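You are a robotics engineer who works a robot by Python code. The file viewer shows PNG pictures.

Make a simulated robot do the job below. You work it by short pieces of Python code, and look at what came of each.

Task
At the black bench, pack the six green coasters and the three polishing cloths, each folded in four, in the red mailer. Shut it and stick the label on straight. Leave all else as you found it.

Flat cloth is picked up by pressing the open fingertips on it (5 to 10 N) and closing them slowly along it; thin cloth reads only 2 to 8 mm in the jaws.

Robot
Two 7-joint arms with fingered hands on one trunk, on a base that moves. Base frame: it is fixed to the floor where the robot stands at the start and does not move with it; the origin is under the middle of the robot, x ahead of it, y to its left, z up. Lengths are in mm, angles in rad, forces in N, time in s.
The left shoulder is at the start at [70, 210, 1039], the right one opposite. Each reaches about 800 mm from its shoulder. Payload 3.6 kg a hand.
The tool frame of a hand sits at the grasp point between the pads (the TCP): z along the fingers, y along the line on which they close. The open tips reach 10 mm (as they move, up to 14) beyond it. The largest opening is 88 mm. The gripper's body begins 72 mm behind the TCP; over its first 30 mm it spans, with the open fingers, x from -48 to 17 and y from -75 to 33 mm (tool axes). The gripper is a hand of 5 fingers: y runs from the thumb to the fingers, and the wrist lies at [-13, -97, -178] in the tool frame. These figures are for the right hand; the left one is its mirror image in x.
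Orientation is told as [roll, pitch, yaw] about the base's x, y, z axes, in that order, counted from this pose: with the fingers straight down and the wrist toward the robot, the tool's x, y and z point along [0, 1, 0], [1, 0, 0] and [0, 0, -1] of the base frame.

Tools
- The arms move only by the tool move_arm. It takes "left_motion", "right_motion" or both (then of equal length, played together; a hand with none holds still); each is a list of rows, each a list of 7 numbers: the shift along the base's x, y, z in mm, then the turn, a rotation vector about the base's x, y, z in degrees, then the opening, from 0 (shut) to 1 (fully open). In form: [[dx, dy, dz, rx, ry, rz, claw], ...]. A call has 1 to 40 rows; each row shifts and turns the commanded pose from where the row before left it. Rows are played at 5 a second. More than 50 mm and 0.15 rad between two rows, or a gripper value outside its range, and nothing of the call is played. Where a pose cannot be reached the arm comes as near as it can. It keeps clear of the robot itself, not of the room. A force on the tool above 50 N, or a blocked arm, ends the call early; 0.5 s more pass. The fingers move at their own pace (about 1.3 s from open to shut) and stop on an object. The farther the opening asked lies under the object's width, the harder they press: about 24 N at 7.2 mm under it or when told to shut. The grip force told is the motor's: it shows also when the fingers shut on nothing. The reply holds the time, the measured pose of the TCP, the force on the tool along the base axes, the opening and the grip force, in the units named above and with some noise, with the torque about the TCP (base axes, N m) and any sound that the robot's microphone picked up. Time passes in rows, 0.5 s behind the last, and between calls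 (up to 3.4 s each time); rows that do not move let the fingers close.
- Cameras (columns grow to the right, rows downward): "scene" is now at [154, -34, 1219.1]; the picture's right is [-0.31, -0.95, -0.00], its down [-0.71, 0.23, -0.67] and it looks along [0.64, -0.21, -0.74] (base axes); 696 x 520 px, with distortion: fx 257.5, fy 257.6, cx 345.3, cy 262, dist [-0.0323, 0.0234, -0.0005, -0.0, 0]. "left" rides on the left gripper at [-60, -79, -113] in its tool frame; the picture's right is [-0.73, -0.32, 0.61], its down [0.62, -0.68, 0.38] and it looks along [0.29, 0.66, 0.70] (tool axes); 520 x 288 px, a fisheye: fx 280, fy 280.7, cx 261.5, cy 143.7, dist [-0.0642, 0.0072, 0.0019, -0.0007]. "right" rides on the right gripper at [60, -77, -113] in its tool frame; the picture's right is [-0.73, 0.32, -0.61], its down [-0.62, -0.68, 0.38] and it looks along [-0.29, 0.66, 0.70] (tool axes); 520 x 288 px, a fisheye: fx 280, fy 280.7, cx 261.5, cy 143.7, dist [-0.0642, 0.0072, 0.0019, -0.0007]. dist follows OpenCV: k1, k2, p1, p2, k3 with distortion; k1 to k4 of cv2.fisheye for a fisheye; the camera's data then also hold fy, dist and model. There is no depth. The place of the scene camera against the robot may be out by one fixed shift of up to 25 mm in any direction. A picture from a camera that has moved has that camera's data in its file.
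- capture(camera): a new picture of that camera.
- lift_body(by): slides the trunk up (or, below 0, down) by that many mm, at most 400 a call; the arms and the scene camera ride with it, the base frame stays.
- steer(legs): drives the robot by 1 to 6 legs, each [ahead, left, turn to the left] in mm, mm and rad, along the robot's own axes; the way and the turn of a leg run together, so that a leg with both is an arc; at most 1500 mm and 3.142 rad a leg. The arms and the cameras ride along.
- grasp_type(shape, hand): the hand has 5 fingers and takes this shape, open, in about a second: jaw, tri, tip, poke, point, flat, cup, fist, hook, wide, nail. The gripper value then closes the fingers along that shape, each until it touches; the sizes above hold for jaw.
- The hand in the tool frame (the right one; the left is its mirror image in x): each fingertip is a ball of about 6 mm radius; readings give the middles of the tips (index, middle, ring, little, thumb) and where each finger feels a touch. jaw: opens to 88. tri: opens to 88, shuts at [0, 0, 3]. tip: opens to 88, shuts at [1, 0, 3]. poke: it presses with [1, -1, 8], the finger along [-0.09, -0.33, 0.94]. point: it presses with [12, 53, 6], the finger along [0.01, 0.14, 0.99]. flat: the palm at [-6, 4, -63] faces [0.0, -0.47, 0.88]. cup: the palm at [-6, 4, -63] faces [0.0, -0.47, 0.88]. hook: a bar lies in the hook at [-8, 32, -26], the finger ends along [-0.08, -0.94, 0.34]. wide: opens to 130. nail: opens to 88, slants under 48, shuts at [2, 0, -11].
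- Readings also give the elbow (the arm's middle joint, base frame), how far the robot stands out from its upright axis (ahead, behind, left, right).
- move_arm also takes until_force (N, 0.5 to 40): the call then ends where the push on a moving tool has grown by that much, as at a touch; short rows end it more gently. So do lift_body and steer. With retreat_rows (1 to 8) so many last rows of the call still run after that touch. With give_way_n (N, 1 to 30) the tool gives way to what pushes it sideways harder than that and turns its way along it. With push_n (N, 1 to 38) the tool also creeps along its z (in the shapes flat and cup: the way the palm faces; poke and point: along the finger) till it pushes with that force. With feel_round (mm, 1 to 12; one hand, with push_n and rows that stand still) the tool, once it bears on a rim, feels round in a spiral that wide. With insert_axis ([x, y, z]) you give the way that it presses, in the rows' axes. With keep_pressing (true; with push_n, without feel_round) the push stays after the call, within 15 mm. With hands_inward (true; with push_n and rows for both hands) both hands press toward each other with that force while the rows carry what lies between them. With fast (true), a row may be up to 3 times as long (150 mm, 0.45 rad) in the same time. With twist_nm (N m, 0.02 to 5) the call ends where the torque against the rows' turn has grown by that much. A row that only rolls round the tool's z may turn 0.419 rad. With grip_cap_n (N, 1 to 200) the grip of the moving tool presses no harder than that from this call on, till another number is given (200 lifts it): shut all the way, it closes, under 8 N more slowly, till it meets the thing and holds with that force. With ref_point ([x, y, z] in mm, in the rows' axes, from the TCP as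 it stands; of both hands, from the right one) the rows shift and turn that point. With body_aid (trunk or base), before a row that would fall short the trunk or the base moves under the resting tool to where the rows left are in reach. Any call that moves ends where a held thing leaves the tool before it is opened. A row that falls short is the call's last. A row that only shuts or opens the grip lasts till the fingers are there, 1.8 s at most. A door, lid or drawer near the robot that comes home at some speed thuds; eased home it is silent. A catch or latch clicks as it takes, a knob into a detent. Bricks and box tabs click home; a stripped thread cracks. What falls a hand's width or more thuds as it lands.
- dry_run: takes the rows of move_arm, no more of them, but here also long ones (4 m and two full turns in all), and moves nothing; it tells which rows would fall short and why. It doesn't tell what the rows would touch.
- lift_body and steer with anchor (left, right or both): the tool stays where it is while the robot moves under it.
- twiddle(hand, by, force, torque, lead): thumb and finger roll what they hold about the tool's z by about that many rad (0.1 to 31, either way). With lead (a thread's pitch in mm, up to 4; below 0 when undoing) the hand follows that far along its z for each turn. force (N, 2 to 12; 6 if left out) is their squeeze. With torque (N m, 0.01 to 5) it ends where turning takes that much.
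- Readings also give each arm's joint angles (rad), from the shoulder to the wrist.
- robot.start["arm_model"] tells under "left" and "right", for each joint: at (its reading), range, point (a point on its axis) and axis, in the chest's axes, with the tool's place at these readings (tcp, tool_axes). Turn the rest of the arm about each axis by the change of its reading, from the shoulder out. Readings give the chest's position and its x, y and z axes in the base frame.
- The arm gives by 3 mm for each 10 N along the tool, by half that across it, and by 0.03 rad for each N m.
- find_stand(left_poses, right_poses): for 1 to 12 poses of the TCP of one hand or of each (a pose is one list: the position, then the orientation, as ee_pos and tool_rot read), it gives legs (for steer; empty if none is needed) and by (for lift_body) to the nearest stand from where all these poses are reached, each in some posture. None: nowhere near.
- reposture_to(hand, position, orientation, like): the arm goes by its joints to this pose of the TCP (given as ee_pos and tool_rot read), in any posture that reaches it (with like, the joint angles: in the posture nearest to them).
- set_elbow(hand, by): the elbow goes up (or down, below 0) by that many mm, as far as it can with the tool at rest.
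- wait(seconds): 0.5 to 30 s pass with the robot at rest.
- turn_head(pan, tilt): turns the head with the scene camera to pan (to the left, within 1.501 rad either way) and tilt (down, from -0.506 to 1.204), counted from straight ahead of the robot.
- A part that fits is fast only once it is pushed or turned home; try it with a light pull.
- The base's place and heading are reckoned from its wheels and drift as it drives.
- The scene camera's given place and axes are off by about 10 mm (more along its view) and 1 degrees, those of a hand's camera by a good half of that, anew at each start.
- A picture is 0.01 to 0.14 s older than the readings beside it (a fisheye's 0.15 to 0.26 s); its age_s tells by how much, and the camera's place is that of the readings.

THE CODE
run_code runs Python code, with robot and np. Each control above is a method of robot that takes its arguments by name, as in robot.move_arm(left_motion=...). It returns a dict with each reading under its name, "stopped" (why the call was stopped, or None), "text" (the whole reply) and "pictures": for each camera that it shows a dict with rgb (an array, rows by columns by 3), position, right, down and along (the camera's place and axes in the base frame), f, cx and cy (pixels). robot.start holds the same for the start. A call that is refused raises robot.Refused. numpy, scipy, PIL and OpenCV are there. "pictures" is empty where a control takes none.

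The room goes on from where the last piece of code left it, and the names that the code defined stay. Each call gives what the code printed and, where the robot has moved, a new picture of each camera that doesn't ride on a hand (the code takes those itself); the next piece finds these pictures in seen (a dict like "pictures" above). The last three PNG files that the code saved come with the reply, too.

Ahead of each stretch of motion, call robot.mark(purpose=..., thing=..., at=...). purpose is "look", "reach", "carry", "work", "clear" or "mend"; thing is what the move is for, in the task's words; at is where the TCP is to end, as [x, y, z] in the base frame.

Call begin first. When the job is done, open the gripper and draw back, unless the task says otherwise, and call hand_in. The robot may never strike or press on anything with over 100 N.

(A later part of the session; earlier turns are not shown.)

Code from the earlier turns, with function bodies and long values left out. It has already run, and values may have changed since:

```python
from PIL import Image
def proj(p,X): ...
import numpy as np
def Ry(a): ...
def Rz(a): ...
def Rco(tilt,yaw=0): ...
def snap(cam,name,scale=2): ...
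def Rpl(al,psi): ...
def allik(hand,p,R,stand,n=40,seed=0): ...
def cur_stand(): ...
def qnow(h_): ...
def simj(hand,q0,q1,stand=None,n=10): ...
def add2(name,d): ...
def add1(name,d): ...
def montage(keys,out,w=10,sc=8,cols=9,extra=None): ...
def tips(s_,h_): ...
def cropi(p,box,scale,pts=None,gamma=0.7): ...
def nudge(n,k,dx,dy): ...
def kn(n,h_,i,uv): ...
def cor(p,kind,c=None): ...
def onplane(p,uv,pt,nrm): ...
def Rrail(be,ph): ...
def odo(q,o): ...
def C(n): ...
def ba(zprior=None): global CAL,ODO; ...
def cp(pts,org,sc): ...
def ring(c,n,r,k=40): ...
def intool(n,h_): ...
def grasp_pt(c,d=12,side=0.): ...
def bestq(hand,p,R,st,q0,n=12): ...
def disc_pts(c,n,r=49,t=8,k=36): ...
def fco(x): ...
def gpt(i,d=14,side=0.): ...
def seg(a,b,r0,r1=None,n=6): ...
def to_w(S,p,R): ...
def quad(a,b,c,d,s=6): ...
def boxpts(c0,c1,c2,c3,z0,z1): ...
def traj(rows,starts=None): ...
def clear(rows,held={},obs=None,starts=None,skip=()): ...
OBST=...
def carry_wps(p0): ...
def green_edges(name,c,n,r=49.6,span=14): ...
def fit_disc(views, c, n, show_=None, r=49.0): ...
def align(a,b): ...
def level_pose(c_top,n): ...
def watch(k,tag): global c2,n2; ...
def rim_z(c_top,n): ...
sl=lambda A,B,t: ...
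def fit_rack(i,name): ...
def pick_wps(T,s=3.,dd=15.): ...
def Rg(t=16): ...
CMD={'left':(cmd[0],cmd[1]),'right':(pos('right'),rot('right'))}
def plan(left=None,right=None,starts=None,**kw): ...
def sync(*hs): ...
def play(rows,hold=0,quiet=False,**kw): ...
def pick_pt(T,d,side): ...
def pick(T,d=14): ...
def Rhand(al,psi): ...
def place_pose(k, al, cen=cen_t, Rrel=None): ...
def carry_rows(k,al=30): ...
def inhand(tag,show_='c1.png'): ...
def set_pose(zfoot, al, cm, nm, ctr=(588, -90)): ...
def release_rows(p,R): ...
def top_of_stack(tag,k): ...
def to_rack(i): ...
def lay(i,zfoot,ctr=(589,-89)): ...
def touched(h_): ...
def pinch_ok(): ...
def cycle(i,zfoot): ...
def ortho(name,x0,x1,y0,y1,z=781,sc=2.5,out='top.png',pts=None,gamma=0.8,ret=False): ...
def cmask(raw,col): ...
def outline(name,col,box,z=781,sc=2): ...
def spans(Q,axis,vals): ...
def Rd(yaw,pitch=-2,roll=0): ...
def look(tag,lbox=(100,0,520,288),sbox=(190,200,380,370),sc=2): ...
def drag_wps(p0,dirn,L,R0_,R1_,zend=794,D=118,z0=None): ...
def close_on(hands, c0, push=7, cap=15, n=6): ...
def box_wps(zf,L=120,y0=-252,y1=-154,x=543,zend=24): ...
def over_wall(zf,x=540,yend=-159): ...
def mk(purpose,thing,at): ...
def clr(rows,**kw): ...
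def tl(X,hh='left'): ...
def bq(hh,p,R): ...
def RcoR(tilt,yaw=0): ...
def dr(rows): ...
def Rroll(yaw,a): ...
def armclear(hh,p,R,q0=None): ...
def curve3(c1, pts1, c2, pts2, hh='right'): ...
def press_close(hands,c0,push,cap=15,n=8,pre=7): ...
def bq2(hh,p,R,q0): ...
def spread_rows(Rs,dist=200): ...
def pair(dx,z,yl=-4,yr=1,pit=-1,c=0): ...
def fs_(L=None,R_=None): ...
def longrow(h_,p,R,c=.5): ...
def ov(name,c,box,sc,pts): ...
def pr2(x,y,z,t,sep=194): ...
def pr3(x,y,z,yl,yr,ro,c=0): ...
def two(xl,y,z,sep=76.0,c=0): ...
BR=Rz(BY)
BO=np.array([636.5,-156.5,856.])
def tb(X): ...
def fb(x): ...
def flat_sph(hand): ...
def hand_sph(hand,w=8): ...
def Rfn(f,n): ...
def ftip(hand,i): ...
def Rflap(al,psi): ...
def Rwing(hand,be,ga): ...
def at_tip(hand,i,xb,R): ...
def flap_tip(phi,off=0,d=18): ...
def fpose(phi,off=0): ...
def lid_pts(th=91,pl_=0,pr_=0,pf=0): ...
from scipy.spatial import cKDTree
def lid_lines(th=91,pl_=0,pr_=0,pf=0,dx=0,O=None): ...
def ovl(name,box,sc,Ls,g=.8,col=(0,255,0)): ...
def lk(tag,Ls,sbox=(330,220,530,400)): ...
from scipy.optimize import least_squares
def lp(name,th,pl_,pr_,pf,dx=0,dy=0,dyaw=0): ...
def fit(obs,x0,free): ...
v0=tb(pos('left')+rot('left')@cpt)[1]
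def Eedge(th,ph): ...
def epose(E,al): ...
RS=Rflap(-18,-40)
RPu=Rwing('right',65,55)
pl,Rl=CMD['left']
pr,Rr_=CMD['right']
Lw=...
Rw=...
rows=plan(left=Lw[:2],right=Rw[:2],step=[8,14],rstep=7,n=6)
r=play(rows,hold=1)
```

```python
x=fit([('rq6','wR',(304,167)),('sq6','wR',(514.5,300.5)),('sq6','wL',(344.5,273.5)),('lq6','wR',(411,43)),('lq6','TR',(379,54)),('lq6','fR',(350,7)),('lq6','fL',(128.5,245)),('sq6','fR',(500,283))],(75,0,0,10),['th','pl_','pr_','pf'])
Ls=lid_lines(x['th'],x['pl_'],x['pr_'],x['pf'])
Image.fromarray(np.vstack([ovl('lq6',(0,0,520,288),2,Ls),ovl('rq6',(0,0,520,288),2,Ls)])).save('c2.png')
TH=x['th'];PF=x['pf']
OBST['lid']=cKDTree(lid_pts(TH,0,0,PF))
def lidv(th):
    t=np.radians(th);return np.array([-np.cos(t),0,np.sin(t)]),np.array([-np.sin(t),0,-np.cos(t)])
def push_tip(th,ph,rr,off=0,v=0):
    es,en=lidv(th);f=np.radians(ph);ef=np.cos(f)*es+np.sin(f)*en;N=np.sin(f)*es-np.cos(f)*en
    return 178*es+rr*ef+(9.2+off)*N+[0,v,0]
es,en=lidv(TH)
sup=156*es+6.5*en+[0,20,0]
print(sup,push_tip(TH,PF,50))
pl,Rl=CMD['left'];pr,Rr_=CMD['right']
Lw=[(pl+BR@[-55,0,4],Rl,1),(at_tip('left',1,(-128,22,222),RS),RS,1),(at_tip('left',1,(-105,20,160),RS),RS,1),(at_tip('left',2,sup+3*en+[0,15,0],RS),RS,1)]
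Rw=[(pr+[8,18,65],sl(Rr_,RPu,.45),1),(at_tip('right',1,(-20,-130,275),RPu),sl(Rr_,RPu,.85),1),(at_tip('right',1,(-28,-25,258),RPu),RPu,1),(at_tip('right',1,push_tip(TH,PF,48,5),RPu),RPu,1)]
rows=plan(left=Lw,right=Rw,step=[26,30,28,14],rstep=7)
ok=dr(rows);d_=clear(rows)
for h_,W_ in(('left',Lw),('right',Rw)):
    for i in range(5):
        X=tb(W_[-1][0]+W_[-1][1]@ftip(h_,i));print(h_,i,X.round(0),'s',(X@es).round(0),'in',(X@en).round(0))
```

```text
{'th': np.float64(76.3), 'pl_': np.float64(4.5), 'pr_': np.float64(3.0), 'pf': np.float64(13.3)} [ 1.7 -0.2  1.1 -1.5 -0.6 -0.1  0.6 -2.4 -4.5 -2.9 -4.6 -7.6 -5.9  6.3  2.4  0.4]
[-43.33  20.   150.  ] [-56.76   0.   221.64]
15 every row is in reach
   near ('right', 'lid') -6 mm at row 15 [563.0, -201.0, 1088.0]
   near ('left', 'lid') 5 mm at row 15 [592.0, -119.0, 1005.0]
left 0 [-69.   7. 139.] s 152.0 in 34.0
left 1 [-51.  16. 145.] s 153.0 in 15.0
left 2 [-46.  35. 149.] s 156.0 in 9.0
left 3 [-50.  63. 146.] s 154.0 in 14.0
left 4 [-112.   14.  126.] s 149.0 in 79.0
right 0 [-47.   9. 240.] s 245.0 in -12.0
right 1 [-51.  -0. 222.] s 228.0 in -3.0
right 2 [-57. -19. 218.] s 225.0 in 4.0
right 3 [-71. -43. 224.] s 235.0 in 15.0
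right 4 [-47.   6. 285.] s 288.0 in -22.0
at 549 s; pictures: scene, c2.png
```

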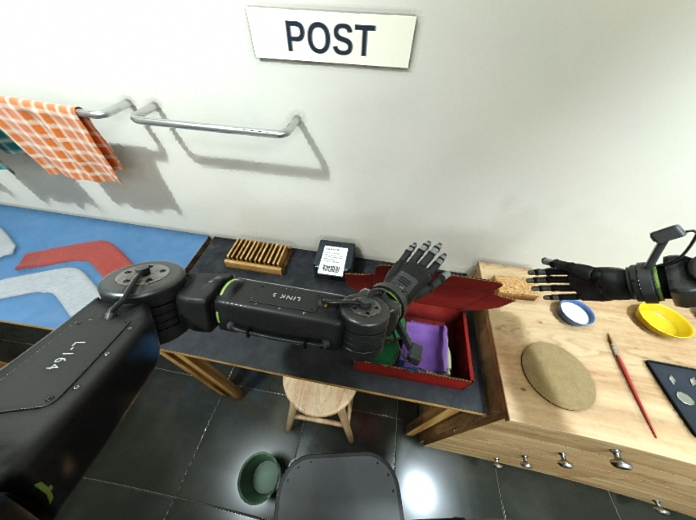

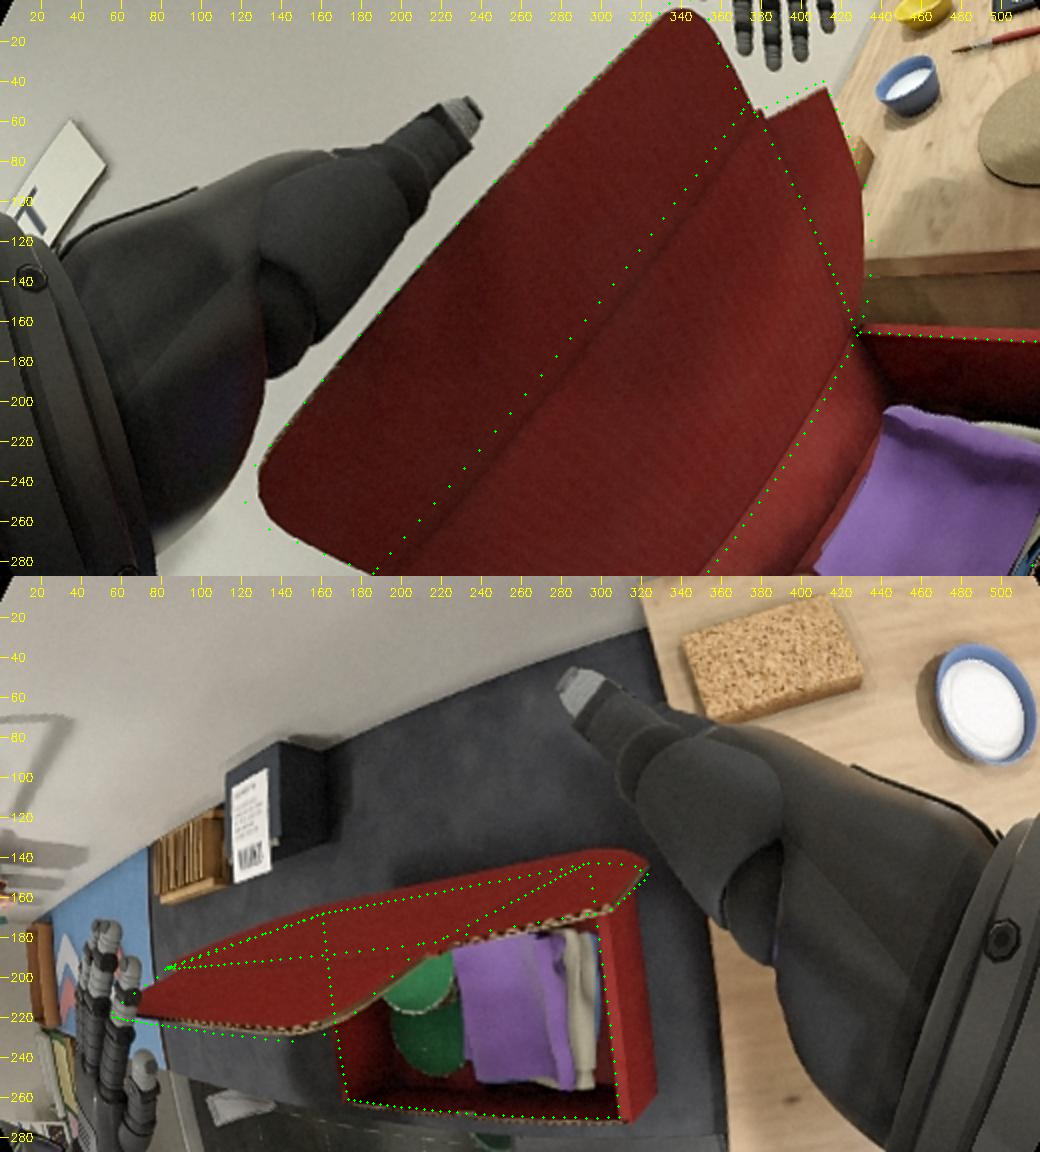

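```python
for be,ga in[(80,55),(85,45),(85,55),(90,45),(90,35)]:
    R=Rwing('right',be,ga);p=at_tip('right',1,push_tip(TH,PF,48,3),R)
    S_=to_w(flat_sph('right'),p,R)
    print(be,ga,[bq('right',at_tip('right',1,x,R),R) for x in[(-50,0,222),(-85,0,165)]],(OBST['lid'].query(S_[:,:3])[0]-S_[:,3]).min().round(1),[tb(p+R@ftip('right',i)).round(0).tolist() for i in range(4)])
```

```text
80 55 [(0.15, [1.96, 1.19, -2.08, 1.79, 2.42, -1.27, 0.62]), (0.3, [1.88, 1.26, -2.15, 1.93, 2.34, -1.12, 0.6])] -1.0 [[-51.0, 10.0, 240.0], [-53.0, -0.0, 221.0], [-54.0, -20.0, 217.0], [-61.0, -46.0, 223.0]]
85 45 [(0.13, [1.9, 1.22, -2.09, 1.72, 2.56, -1.29, 0.34]), (0.27, [1.82, 1.28, -2.17, 1.84, 2.5, -1.14, 0.27])] -0.8 [[-52.0, 7.0, 241.0], [-53.0, -0.0, 221.0], [-52.0, -19.0, 214.0], [-57.0, -47.0, 215.0]]
85 55 [(0.08, [1.94, 1.15, -2.07, 1.74, 2.44, -1.33, 0.54]), (0.23, [1.87, 1.22, -2.15, 1.87, 2.36, -1.18, 0.51])] 2.7 [[-52.0, 10.0, 240.0], [-53.0, -0.0, 221.0], [-52.0, -20.0, 217.0], [-57.0, -47.0, 223.0]]
90 45 [(0.05, [1.88, 1.17, -2.09, 1.65, 2.58, -1.36, 0.26]), (0.2, [1.81, 1.22, -2.17, 1.77, 2.52, -1.21, 0.2])] 2.5 [[-53.0, 7.0, 241.0], [-53.0, -0.0, 221.0], [-51.0, -18.0, 214.0], [-52.0, -47.0, 215.0]]
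90 35 [(0.07, [1.86, 1.19, -2.17, 1.6, 2.74, -1.35, 0.04]), (0.18, [1.74, 1.24, -2.18, 1.71, 2.68, -1.22, -0.04])] -0.9 [[-53.0, 3.0, 242.0], [-53.0, 0.0, 221.0], [-51.0, -17.0, 210.0], [-52.0, -45.0, 207.0]]
at 549 s; pictures: none, as the robot has not moved
```

```python
for al,psi in[(72,25),(72,35),(78,35),(72,45)]:
    R=Rflap(al,psi);p=at_tip('right',1,push_tip(TH,PF,52,3),R)
    S_=to_w(flat_sph('right'),p,R)
    print(al,psi,[bq('right',at_tip('right',1,x,R),R) for x in[(-50,0,222),(-85,0,165)]],(OBST['lid'].query(S_[:,:3])[0]-S_[:,3]).min().round(1),[tb(p+R@ftip('right',i)).round(0).tolist() for i in range(4)])
RPu=Rflap(72,30)
sup=156*es+6.5*en+[0,-8,0]
Lw=[(pl+BR@[-55,-8,4],Rl,1),(at_tip('left',1,(-128,-15,222),RS),RS,1),(at_tip('left',1,(-105,-25,160),RS),RS,1),(at_tip('left',2,sup+3*en,RS),RS,1)]
Rw=[(pr+[0,18,65],sl(Rr_,RPu,.4),1),(at_tip('right',1,(-30,-130,280),RPu),sl(Rr_,RPu,.85),1),(at_tip('right',1,(-40,-20,262),RPu),RPu,1),(at_tip('right',1,push_tip(TH,PF,52,4),RPu),RPu,1)]
rows=plan(left=Lw,right=Rw,step=[26,30,28,14],rstep=7)
ok=dr(rows);d_=clear(rows)
```

```text
72 25 [(0.19, [2.04, 1.2, -2.06, 2.01, 2.07, -1.23, 0.73]), (0.33, [1.96, 1.26, -2.14, 2.14, 1.92, -1.08, 0.78])] 4.7 [[-60.0, 13.0, 240.0], [-55.0, -0.0, 225.0], [-52.0, -20.0, 225.0], [-58.0, -46.0, 235.0]]
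72 35 [(0.25, [2.0, 1.28, -2.08, 1.97, 2.18, -1.17, 0.5]), (0.39, [1.92, 1.34, -2.16, 2.09, 2.06, -1.02, 0.5])] 4.7 [[-60.0, 10.0, 242.0], [-55.0, -0.0, 225.0], [-51.0, -19.0, 221.0], [-55.0, -47.0, 227.0]]
78 35 [(0.17, [1.98, 1.22, -2.07, 1.87, 2.28, -1.24, 0.48]), (0.32, [1.9, 1.29, -2.15, 2.01, 2.18, -1.09, 0.47])] 4.7 [[-59.0, 10.0, 243.0], [-55.0, -0.0, 225.0], [-51.0, -19.0, 221.0], [-55.0, -47.0, 227.0]]
72 45 [(0.28, [1.95, 1.32, -2.09, 1.9, 2.34, -1.13, 0.24]), (0.42, [1.84, 1.39, -2.15, 2.01, 2.24, -0.99, 0.2])] 4.3 [[-61.0, 7.0, 244.0], [-55.0, -0.0, 225.0], [-50.0, -18.0, 218.0], [-53.0, -47.0, 219.0]]
17 every row is in reach
   near ('left', 'lid') 6 mm at row 17 [590.0, -162.0, 1005.0]
   near ('right', 'lid') 6 mm at row 17 [583.0, -155.0, 1081.0]
at 549 s; pictures: scene
```

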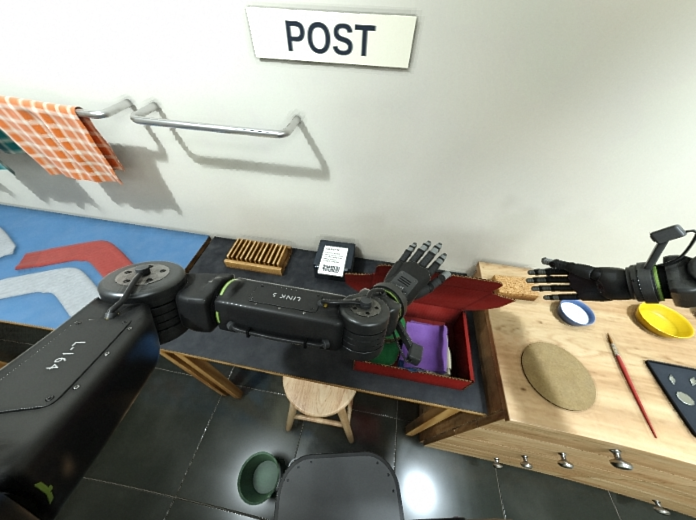

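```python
mk('reach','red mailer tuck flap',Rw[-1][0])
r=play(rows)
def ppose(ph,off=0,th=None):
    th=TH if th is None else th
    inc=np.radians(max(0,72-(th-ph)))   # incidence of the fingers on the flap; the ring finger gets longer than the middle one
    return (at_tip('right',1,push_tip(th,ph,53-0.04*(ph-13),off+2.5*np.sin(inc)**2),RPu),RPu,1)
ls=(at_tip('left',2,sup-0.5*en,RS),RS,1)
phs=[13,22,35,48,60,72]
rows=plan(left=[ls]*len(phs),right=[ppose(p_) for p_ in phs],step=7)
if dr(rows) and not r['stopped']:
    mk('work','red mailer tuck flap',ppose(72)[0])
    r=play(rows,until_force=15)
    print([l for l in r['text'].split('\n') if 'touch' in l or 'sound' in l])
lk('q7',lid_lines(TH,0,0,72))
```

```text
t 554.9 stopped: None
  left [546.2, -139.5, 928.7] [0.262, -0.709, -0.888] F [-1.1, -0.3, -0.2] w 0.0 gf 0.0 q [0.98, 0.17, -1.9, 1.68, -0.66, -0.84, 1.6] elb [367.0, 258.0, 1102.0]
  right [507.1, -178.6, 1126.9] [0.625, 0.62, 0.529] F [1.6, 0.1, 3.6] w 0.0 gf 0.0 q [-0.58, 2.14, 0.38, 2.02, 2.44, -0.94, 0.38] elb [359.0, -452.0, 1411.0]
  ! left joints allow a turn about the tool's z of: [3.491, -1.222]
  ! right joints allow a turn about the tool's z of: [1.222, -1.047]
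10 every row is in reach
   left is off its command by [-1.63  0.94 -3.28]
   right is off its command by [ 2.83 -0.15  1.53]
t 557.9 stopped: None
  left [548.0, -139.7, 926.1] [0.26, -0.705, -0.892] F [-3.7, 0.1, -6.9] w 0.0 gf 0.1 q [0.98, 0.17, -1.9, 1.67, -0.66, -0.83, 1.6] elb [367.0, 257.0, 1102.0]
  right [472.2, -176.9, 1090.8] [0.616, 0.602, 0.52] F [4.0, -0.7, 4.6] w 0.0 gf 0.1 q [-0.56, 2.09, 0.27, 2.17, 2.31, -0.79, 0.45] elb [350.0, -464.0, 1401.0]
  ! left_touch: [-, -, [31.9, 84.6, -16.6], [49.9, 69.5, -29.9], -]
  ! right_touch: [-, [-8.9, 88.4, -9.8], [-27.8, 81.9, -17.2], -, -]
  ! left joints allow a turn about the tool's z of: [2.269, -1.222]
  ! right joints allow a turn about the tool's z of: [1.396, -1.047]
['left_touch: [-, -, [31.9, 84.6, -16.6], [49.9, 69.5, -29.9], -]', 'right_touch: [-, [-8.9, 88.4, -9.8], [-27.8, 81.9, -17.2], -, -]']
at 558 s; pictures: scene, c2.png, c1.png
```

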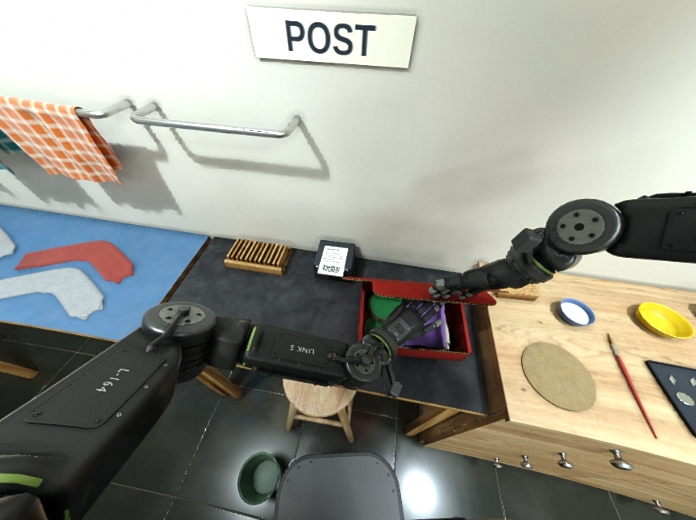

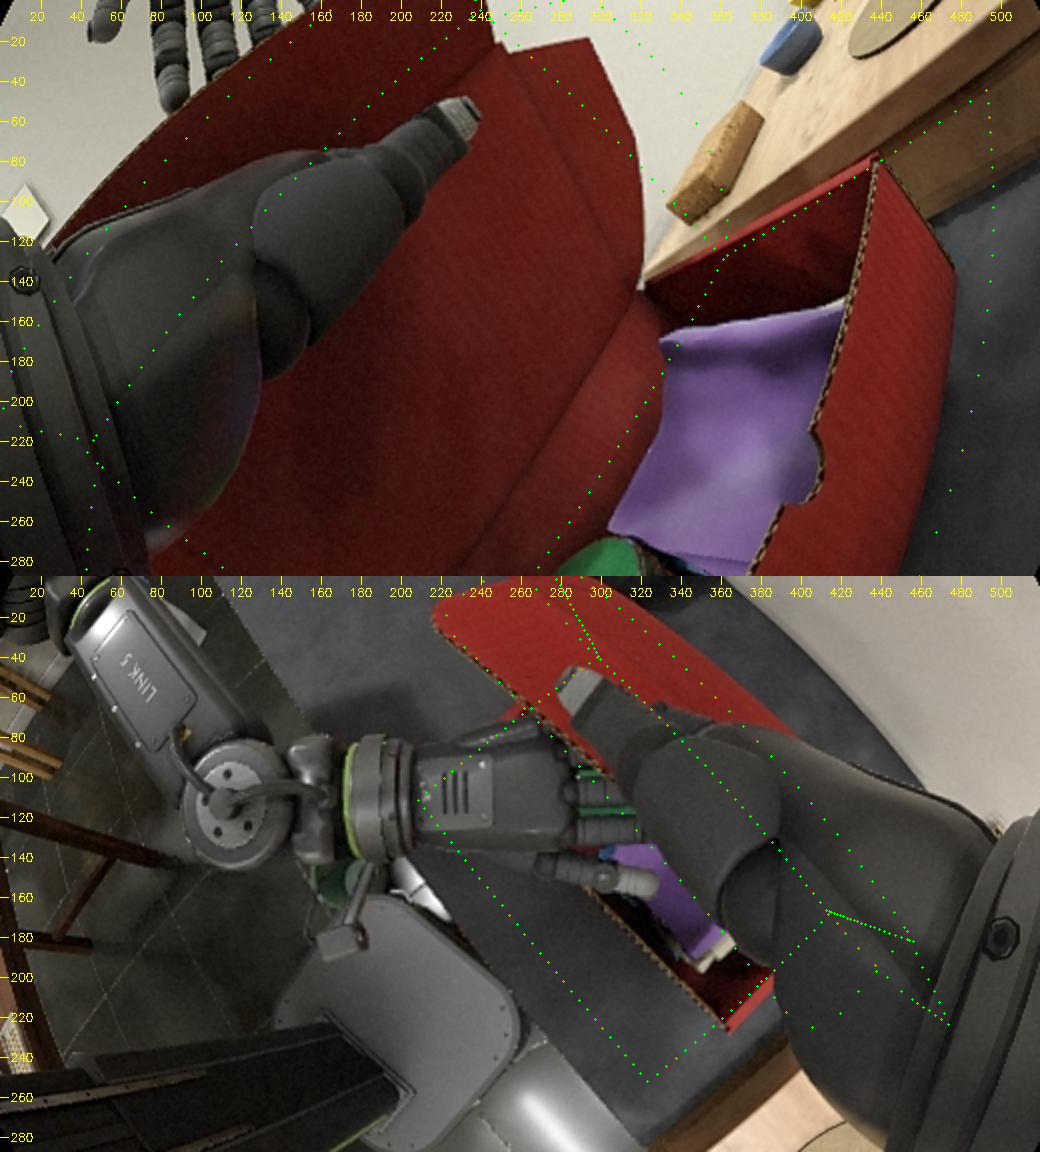

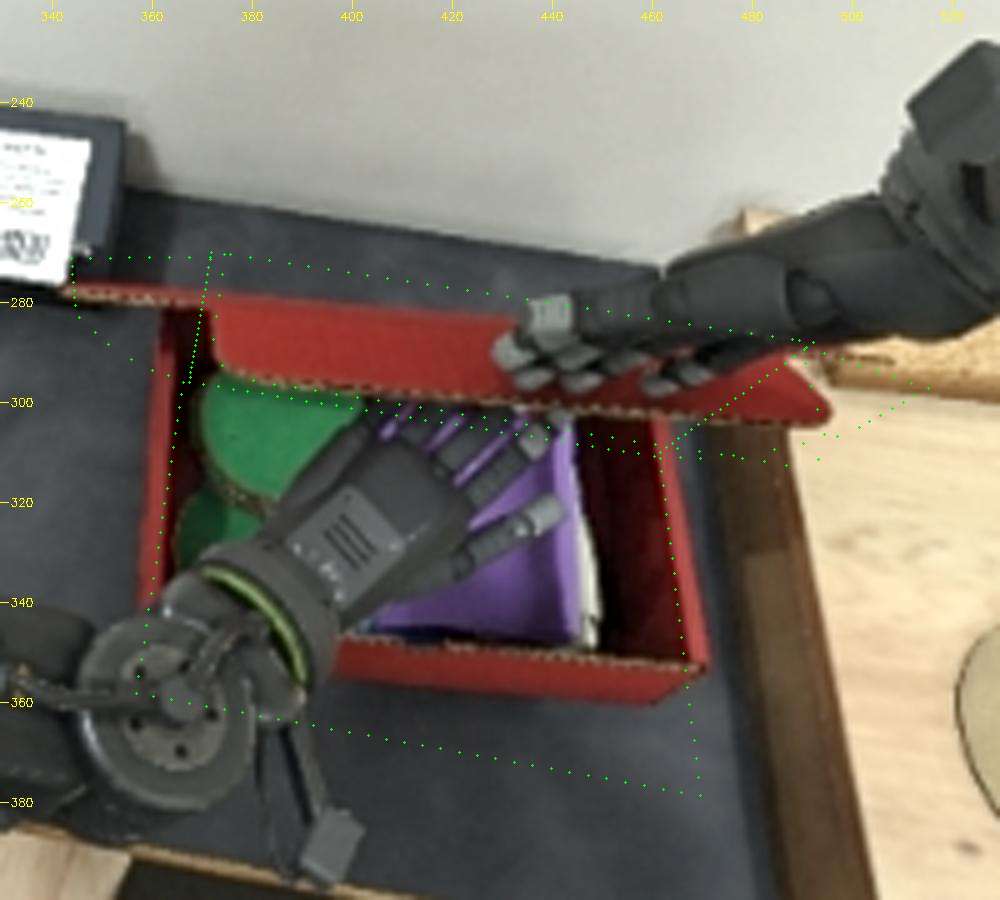

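```python
def bp(name,x):
    th,pl_,pr_,pf=x['th'],x['pl_'],x['pr_'],x['pf']
    es,en=lidv(th);ev=np.array([0,1.,0]);f=np.radians(pf);ef=np.cos(f)*es+np.sin(f)*en
    ew=lambda sg,ph:sg*np.cos(np.radians(ph))*ev+np.sin(np.radians(ph))*en
    d=dict(TR=178*es-130*ev,TL=178*es+130*ev,wR=-128*ev+63*ew(-1,pr_)+148*es,wL=128*ev+63*ew(1,pl_)+148*es,
           fR=178*es-116.5*ev+60.5*ef,fL=178*es+116.5*ev+60.5*ef,sR=-128*ev+61*ew(-1,pr_)+73*es,sL=128*ev+61*ew(1,pl_)+73*es,
           NL=np.array([-180,140,-1.]),NR=np.array([-180,-140,-1.]),bNR=np.array([-180,-140,-76.]),bNL=np.array([-180,140,-76.]),HR=np.array([0,-131.5,0.]),HL=np.array([0,131.5,0.]))
    return bT(d[name] if isinstance(name,str) else name,x)
def bT(q,x):
    piv=np.array([-180,0,-76.]);R=Rz(x['dyaw'])@Ry(x['pit'])
    return BO+BR@((np.array(q)-piv)@R.T+piv+[x['dx'],x['dy'],x['dz']]) if np.ndim(q)==1 else BO+((np.array(q)-piv)@R.T+piv+[x['dx'],x['dy'],x['dz']])@BR.T
X0=dict(th=75,pl_=0,pr_=0,pf=0,dx=0,dy=0,dz=0,dyaw=0,pit=0)
def fit2(obs,x0,free):
    x=dict(X0);x.update(x0)
    def res(v):
        y=dict(x);y.update(zip(free,v));return np.concatenate([np.ravel(proj(C(n),bp(k,y)))[:2]-uv for n,k,uv in obs])
    s=least_squares(res,[x[k] for k in free],loss='soft_l1',f_scale=2);print({k:round(float(v),1) for k,v in zip(free,s.x)},s.fun.round(0));x.update(zip(free,map(float,s.x)));return x
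def blines(x):
    Ls=[tb(l) for l in lid_lines(x['th'],x['pl_'],x['pr_'],x['pf'])]
    Ls+=[np.array([(-180,140,-1),(-180,140,-76),(-180,-140,-76),(-180,-140,-1)],float)]
    return [bT(l,x) for l in Ls]
x=fit2([('sq7','NR',(470.8,353)),('sq7','bNR',(461.5,360.5)),('sq7','wL',(341.5,278)),('sq7','fL',(373.5,293)),('sq7','fR',(495.5,303)),
        ('lq7','NR',(438,77)),('lq7','bNR',(477,133)),('lq7','HR',(321,143)),('lq7','TR',(250,21)),('lq7','wR',(294,18)),('rq7','NR',(364,227)),('rq7','fL',(216,20))],dict(th=60,pf=40,dx=50),['th','pf','dx','dy','dz','dyaw','pit'])
Ls=blines(x)
Image.fromarray(np.vstack([ovl('lq7',(0,0,520,288),2,Ls),ovl('rq7',(0,0,520,288),2,Ls)])).save('c2.png')
Image.fromarray(ovl('sq7',(330,250,530,400),5,Ls)).save('c1.png')
```

```text
{'th': 58.8, 'pf': 25.7, 'dx': 62.5, 'dy': -2.8, 'dz': -0.4, 'dyaw': 5.0, 'pit': -4.2} [ 1. -1. -2. -0.  0. -0.  2.  1. -1.  0. -1. -1.  2.  2.  1.  3.  0. -2. -1. -0.  1.  1.  0. -0.]
at 558 s; pictures: c2.png, c1.png
```

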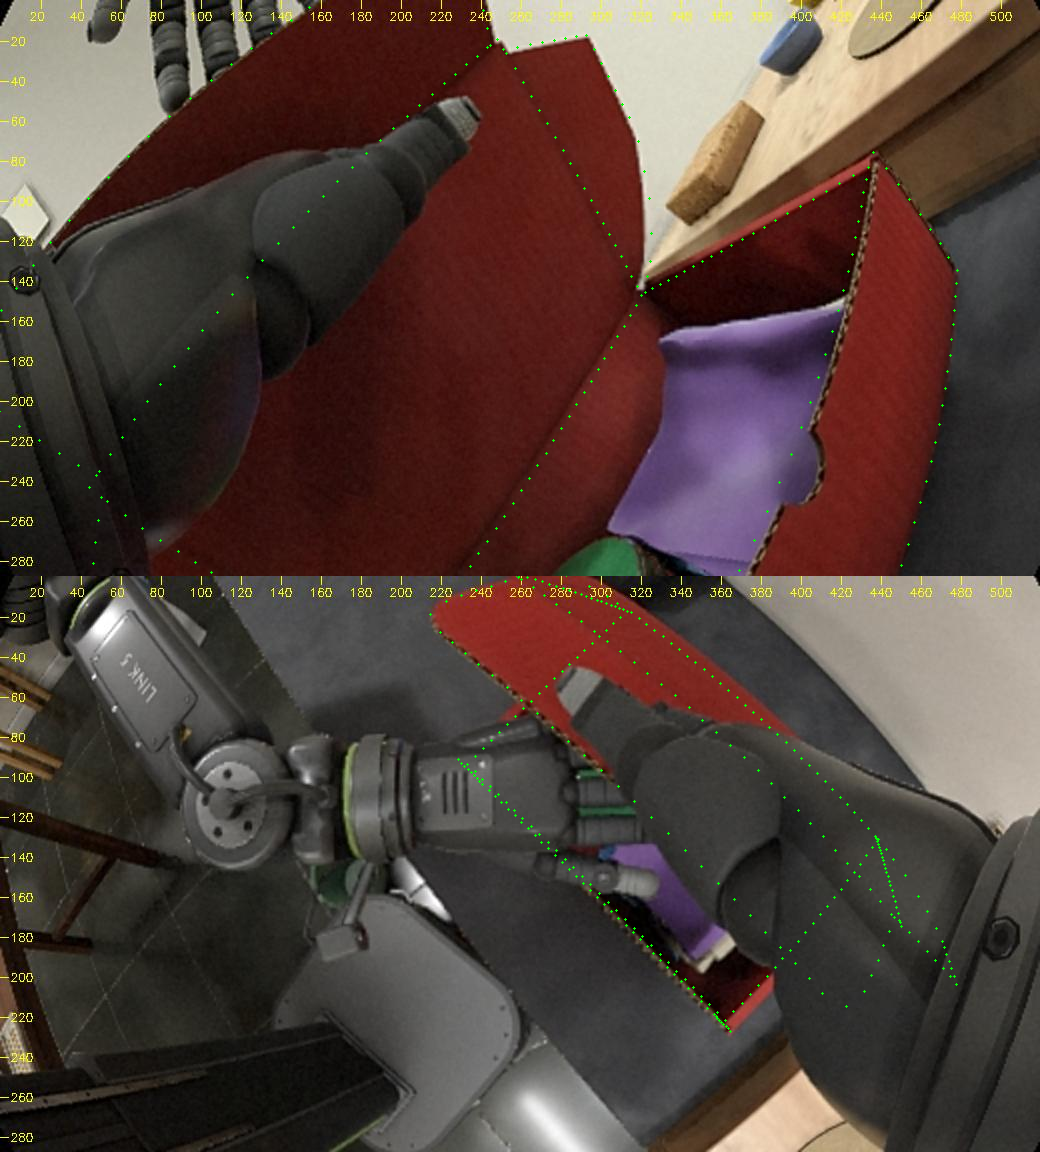

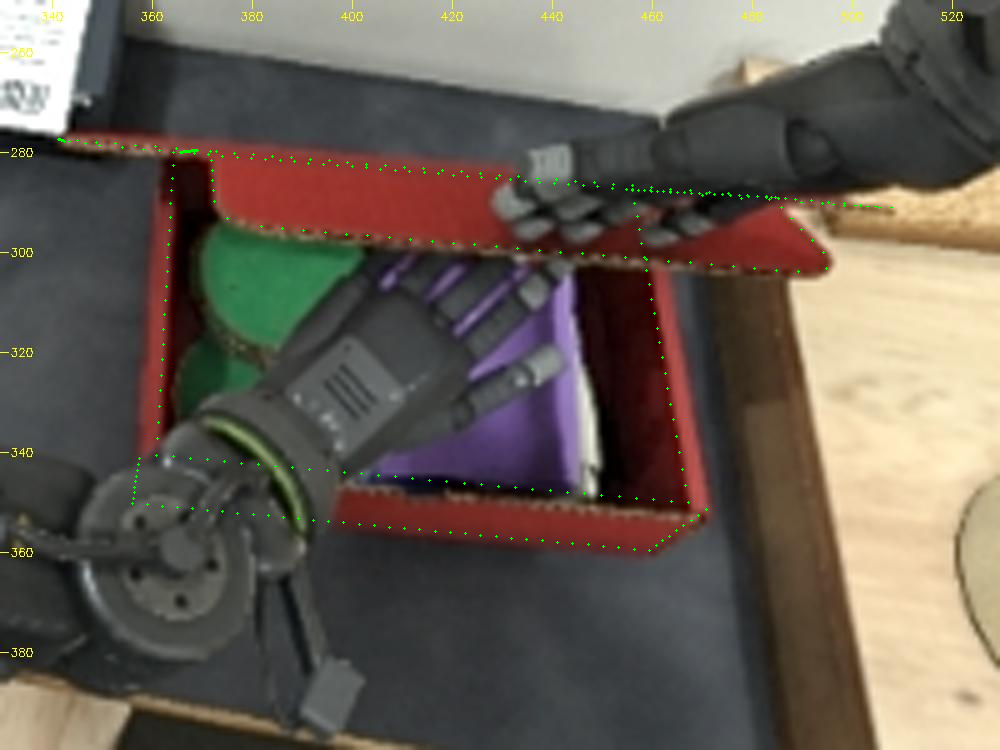

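```python
pl,Rl=CMD['left'];pr,Rr_=CMD['right']
Lw=[(pl+BR@[-1,0,-5],Rl,1),(pl+BR@[-5,0,-13],Rl,1),(pl+BR@[-14,0,-22],Rl,1)]
Rw=[(pr+BR@[4,0,8],Rr_,1),(pr+BR@[6,0,20],Rr_,1),(pr+BR@[0,-5,38],Rr_,1)]
rows=plan(left=Lw,right=Rw,step=5)
if dr(rows):
    mk('mend','red mailer',Lw[-1][0])
    r=play(rows,hold=1)
    print([l for l in r['text'].split('\n') if 'touch' in l or 'sound' in l])
x1=dict(x,pit=0)
lk('q8',blines(x1),sbox=(330,250,530,400))
```

```text
10 every row is in reach
t 560.3 stopped: None
  left [535.2, -139.5, 907.1] [0.262, -0.712, -0.888] F [1.5, 0.3, 0.7] w 0.0 gf 0.2 q [0.94, 0.17, -1.92, 1.65, -0.74, -0.85, 1.64] elb [359.0, 255.0, 1089.0]
  right [468.7, -181.5, 1127.4] [0.625, 0.62, 0.529] F [0.1, 0.4, -1.2] w 0.0 gf 0.1 q [-0.43, 2.08, 0.26, 2.17, 2.38, -0.92, 0.46] elb [332.1, -469.0, 1409.0]
  ! left joints allow a turn about the tool's z of: [3.491, -1.222]
  ! right joints allow a turn about the tool's z of: [1.396, -1.222]
[]
at 560 s; pictures: scene, c2.png, c1.png
```

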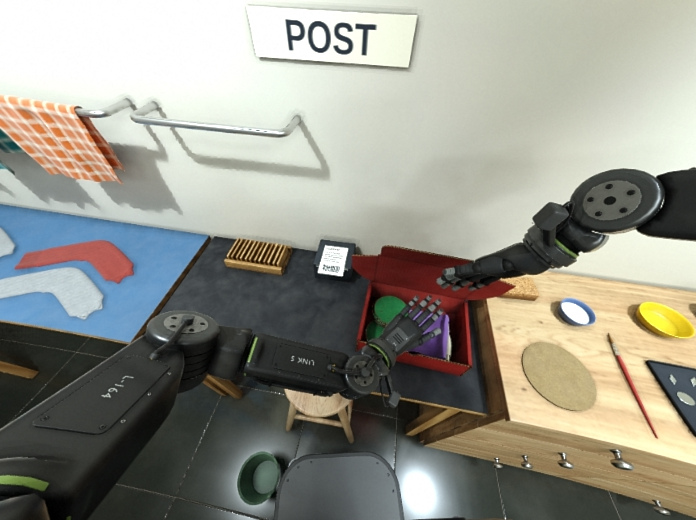

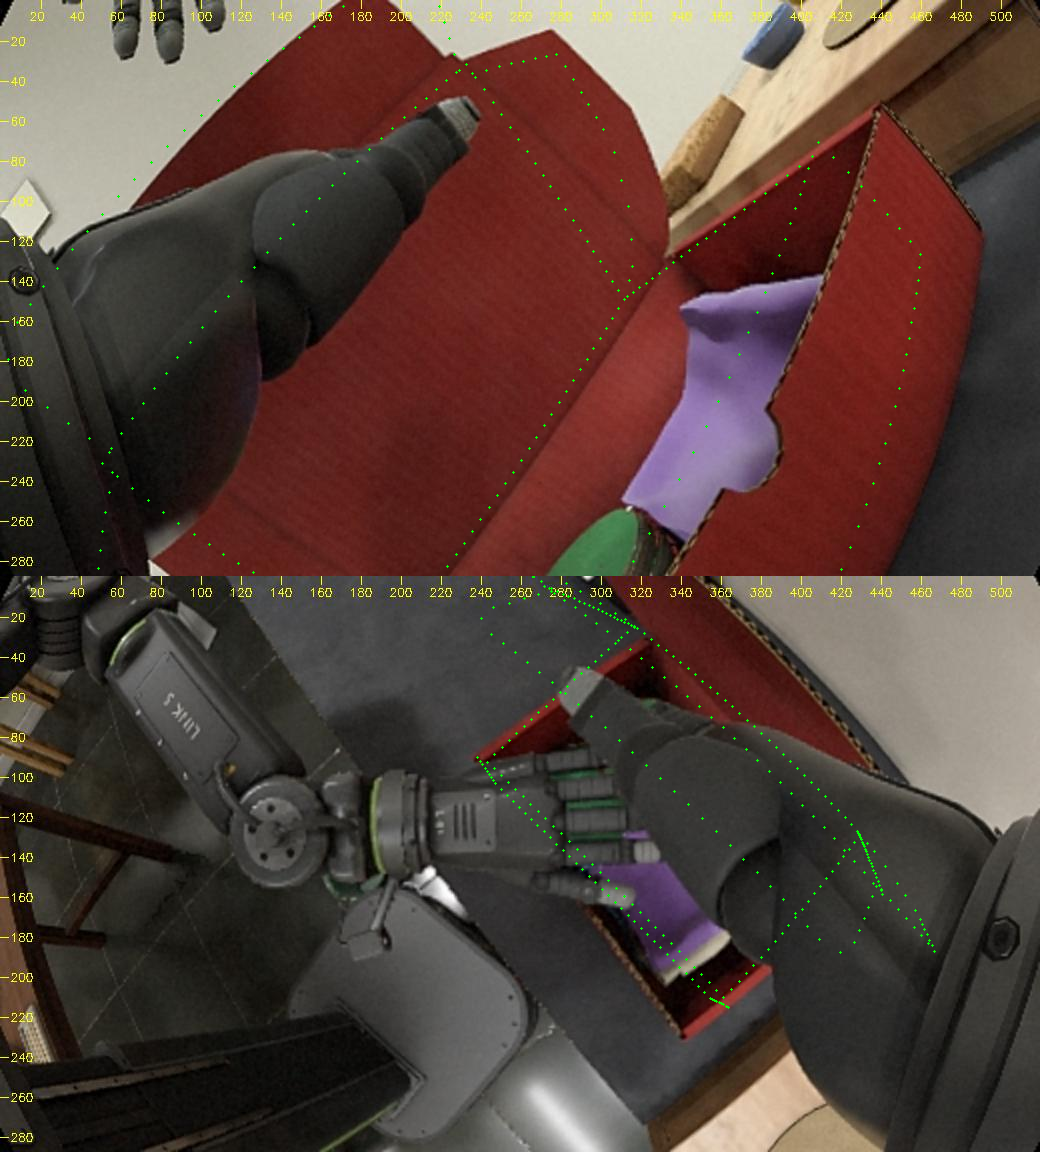

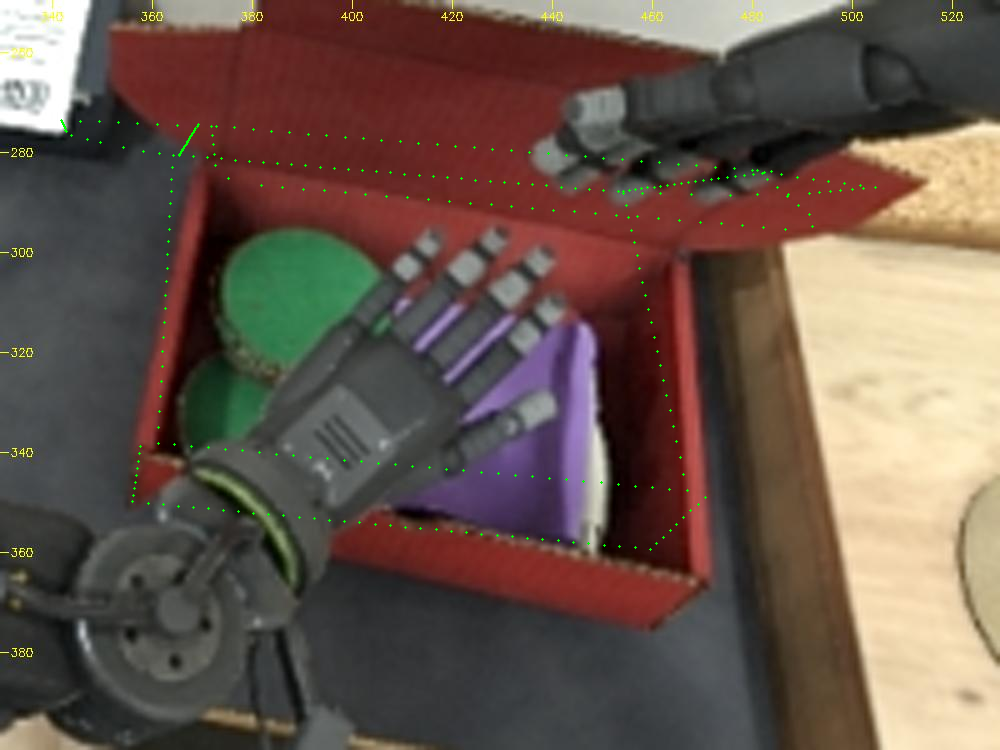

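```python
Image.fromarray(cropi('sq8',(340,230,530,390),7,None,.8)).save('c1.png')
x=fit2([('sq8','NR',(471.5,366)),('sq8','bNR',(460.5,375.5)),('sq8','wL',(351.5,255.5)),('sq8','wR',(515,286)),('sq8','HL',(371.5,282.5)),('sq8','HR',(464.5,299.5)),
        ('lq8','NR',(439,51)),('lq8','bNR',(492,115)),('lq8','HR',(334,128)),('lq8','TR',(225,27)),('lq8','wR',(275,14)),('rq8','NR',(340,231)),('rq8','NL',(235,89))],dict(th=75,pf=13,dx=40),['th','dx','dy','dyaw','pl_','pr_'])
for pf in(5,13,20):
    pass
Ls=blines(x)
Image.fromarray(np.vstack([ovl('lq8',(0,0,520,288),2,Ls),ovl('rq8',(0,0,520,288),2,Ls)])).save('c2.png')
Image.fromarray(ovl('sq8',(340,230,530,390),6,Ls)).save('c3.png')
```

```text
{'th': 79.1, 'dx': 41.0, 'dy': 2.0, 'dyaw': -2.9, 'pl_': 6.7, 'pr_': 5.7} [-0. -0. -1. -0. -1. -0. -0. -0. -0.  0. -1.  1.  0. -1. -0.  1. -0. -2. -3. -1. -2. -2.  2.  0.  1.  0.]
at 560 s; pictures: c1.png, c2.png, c3.png
```

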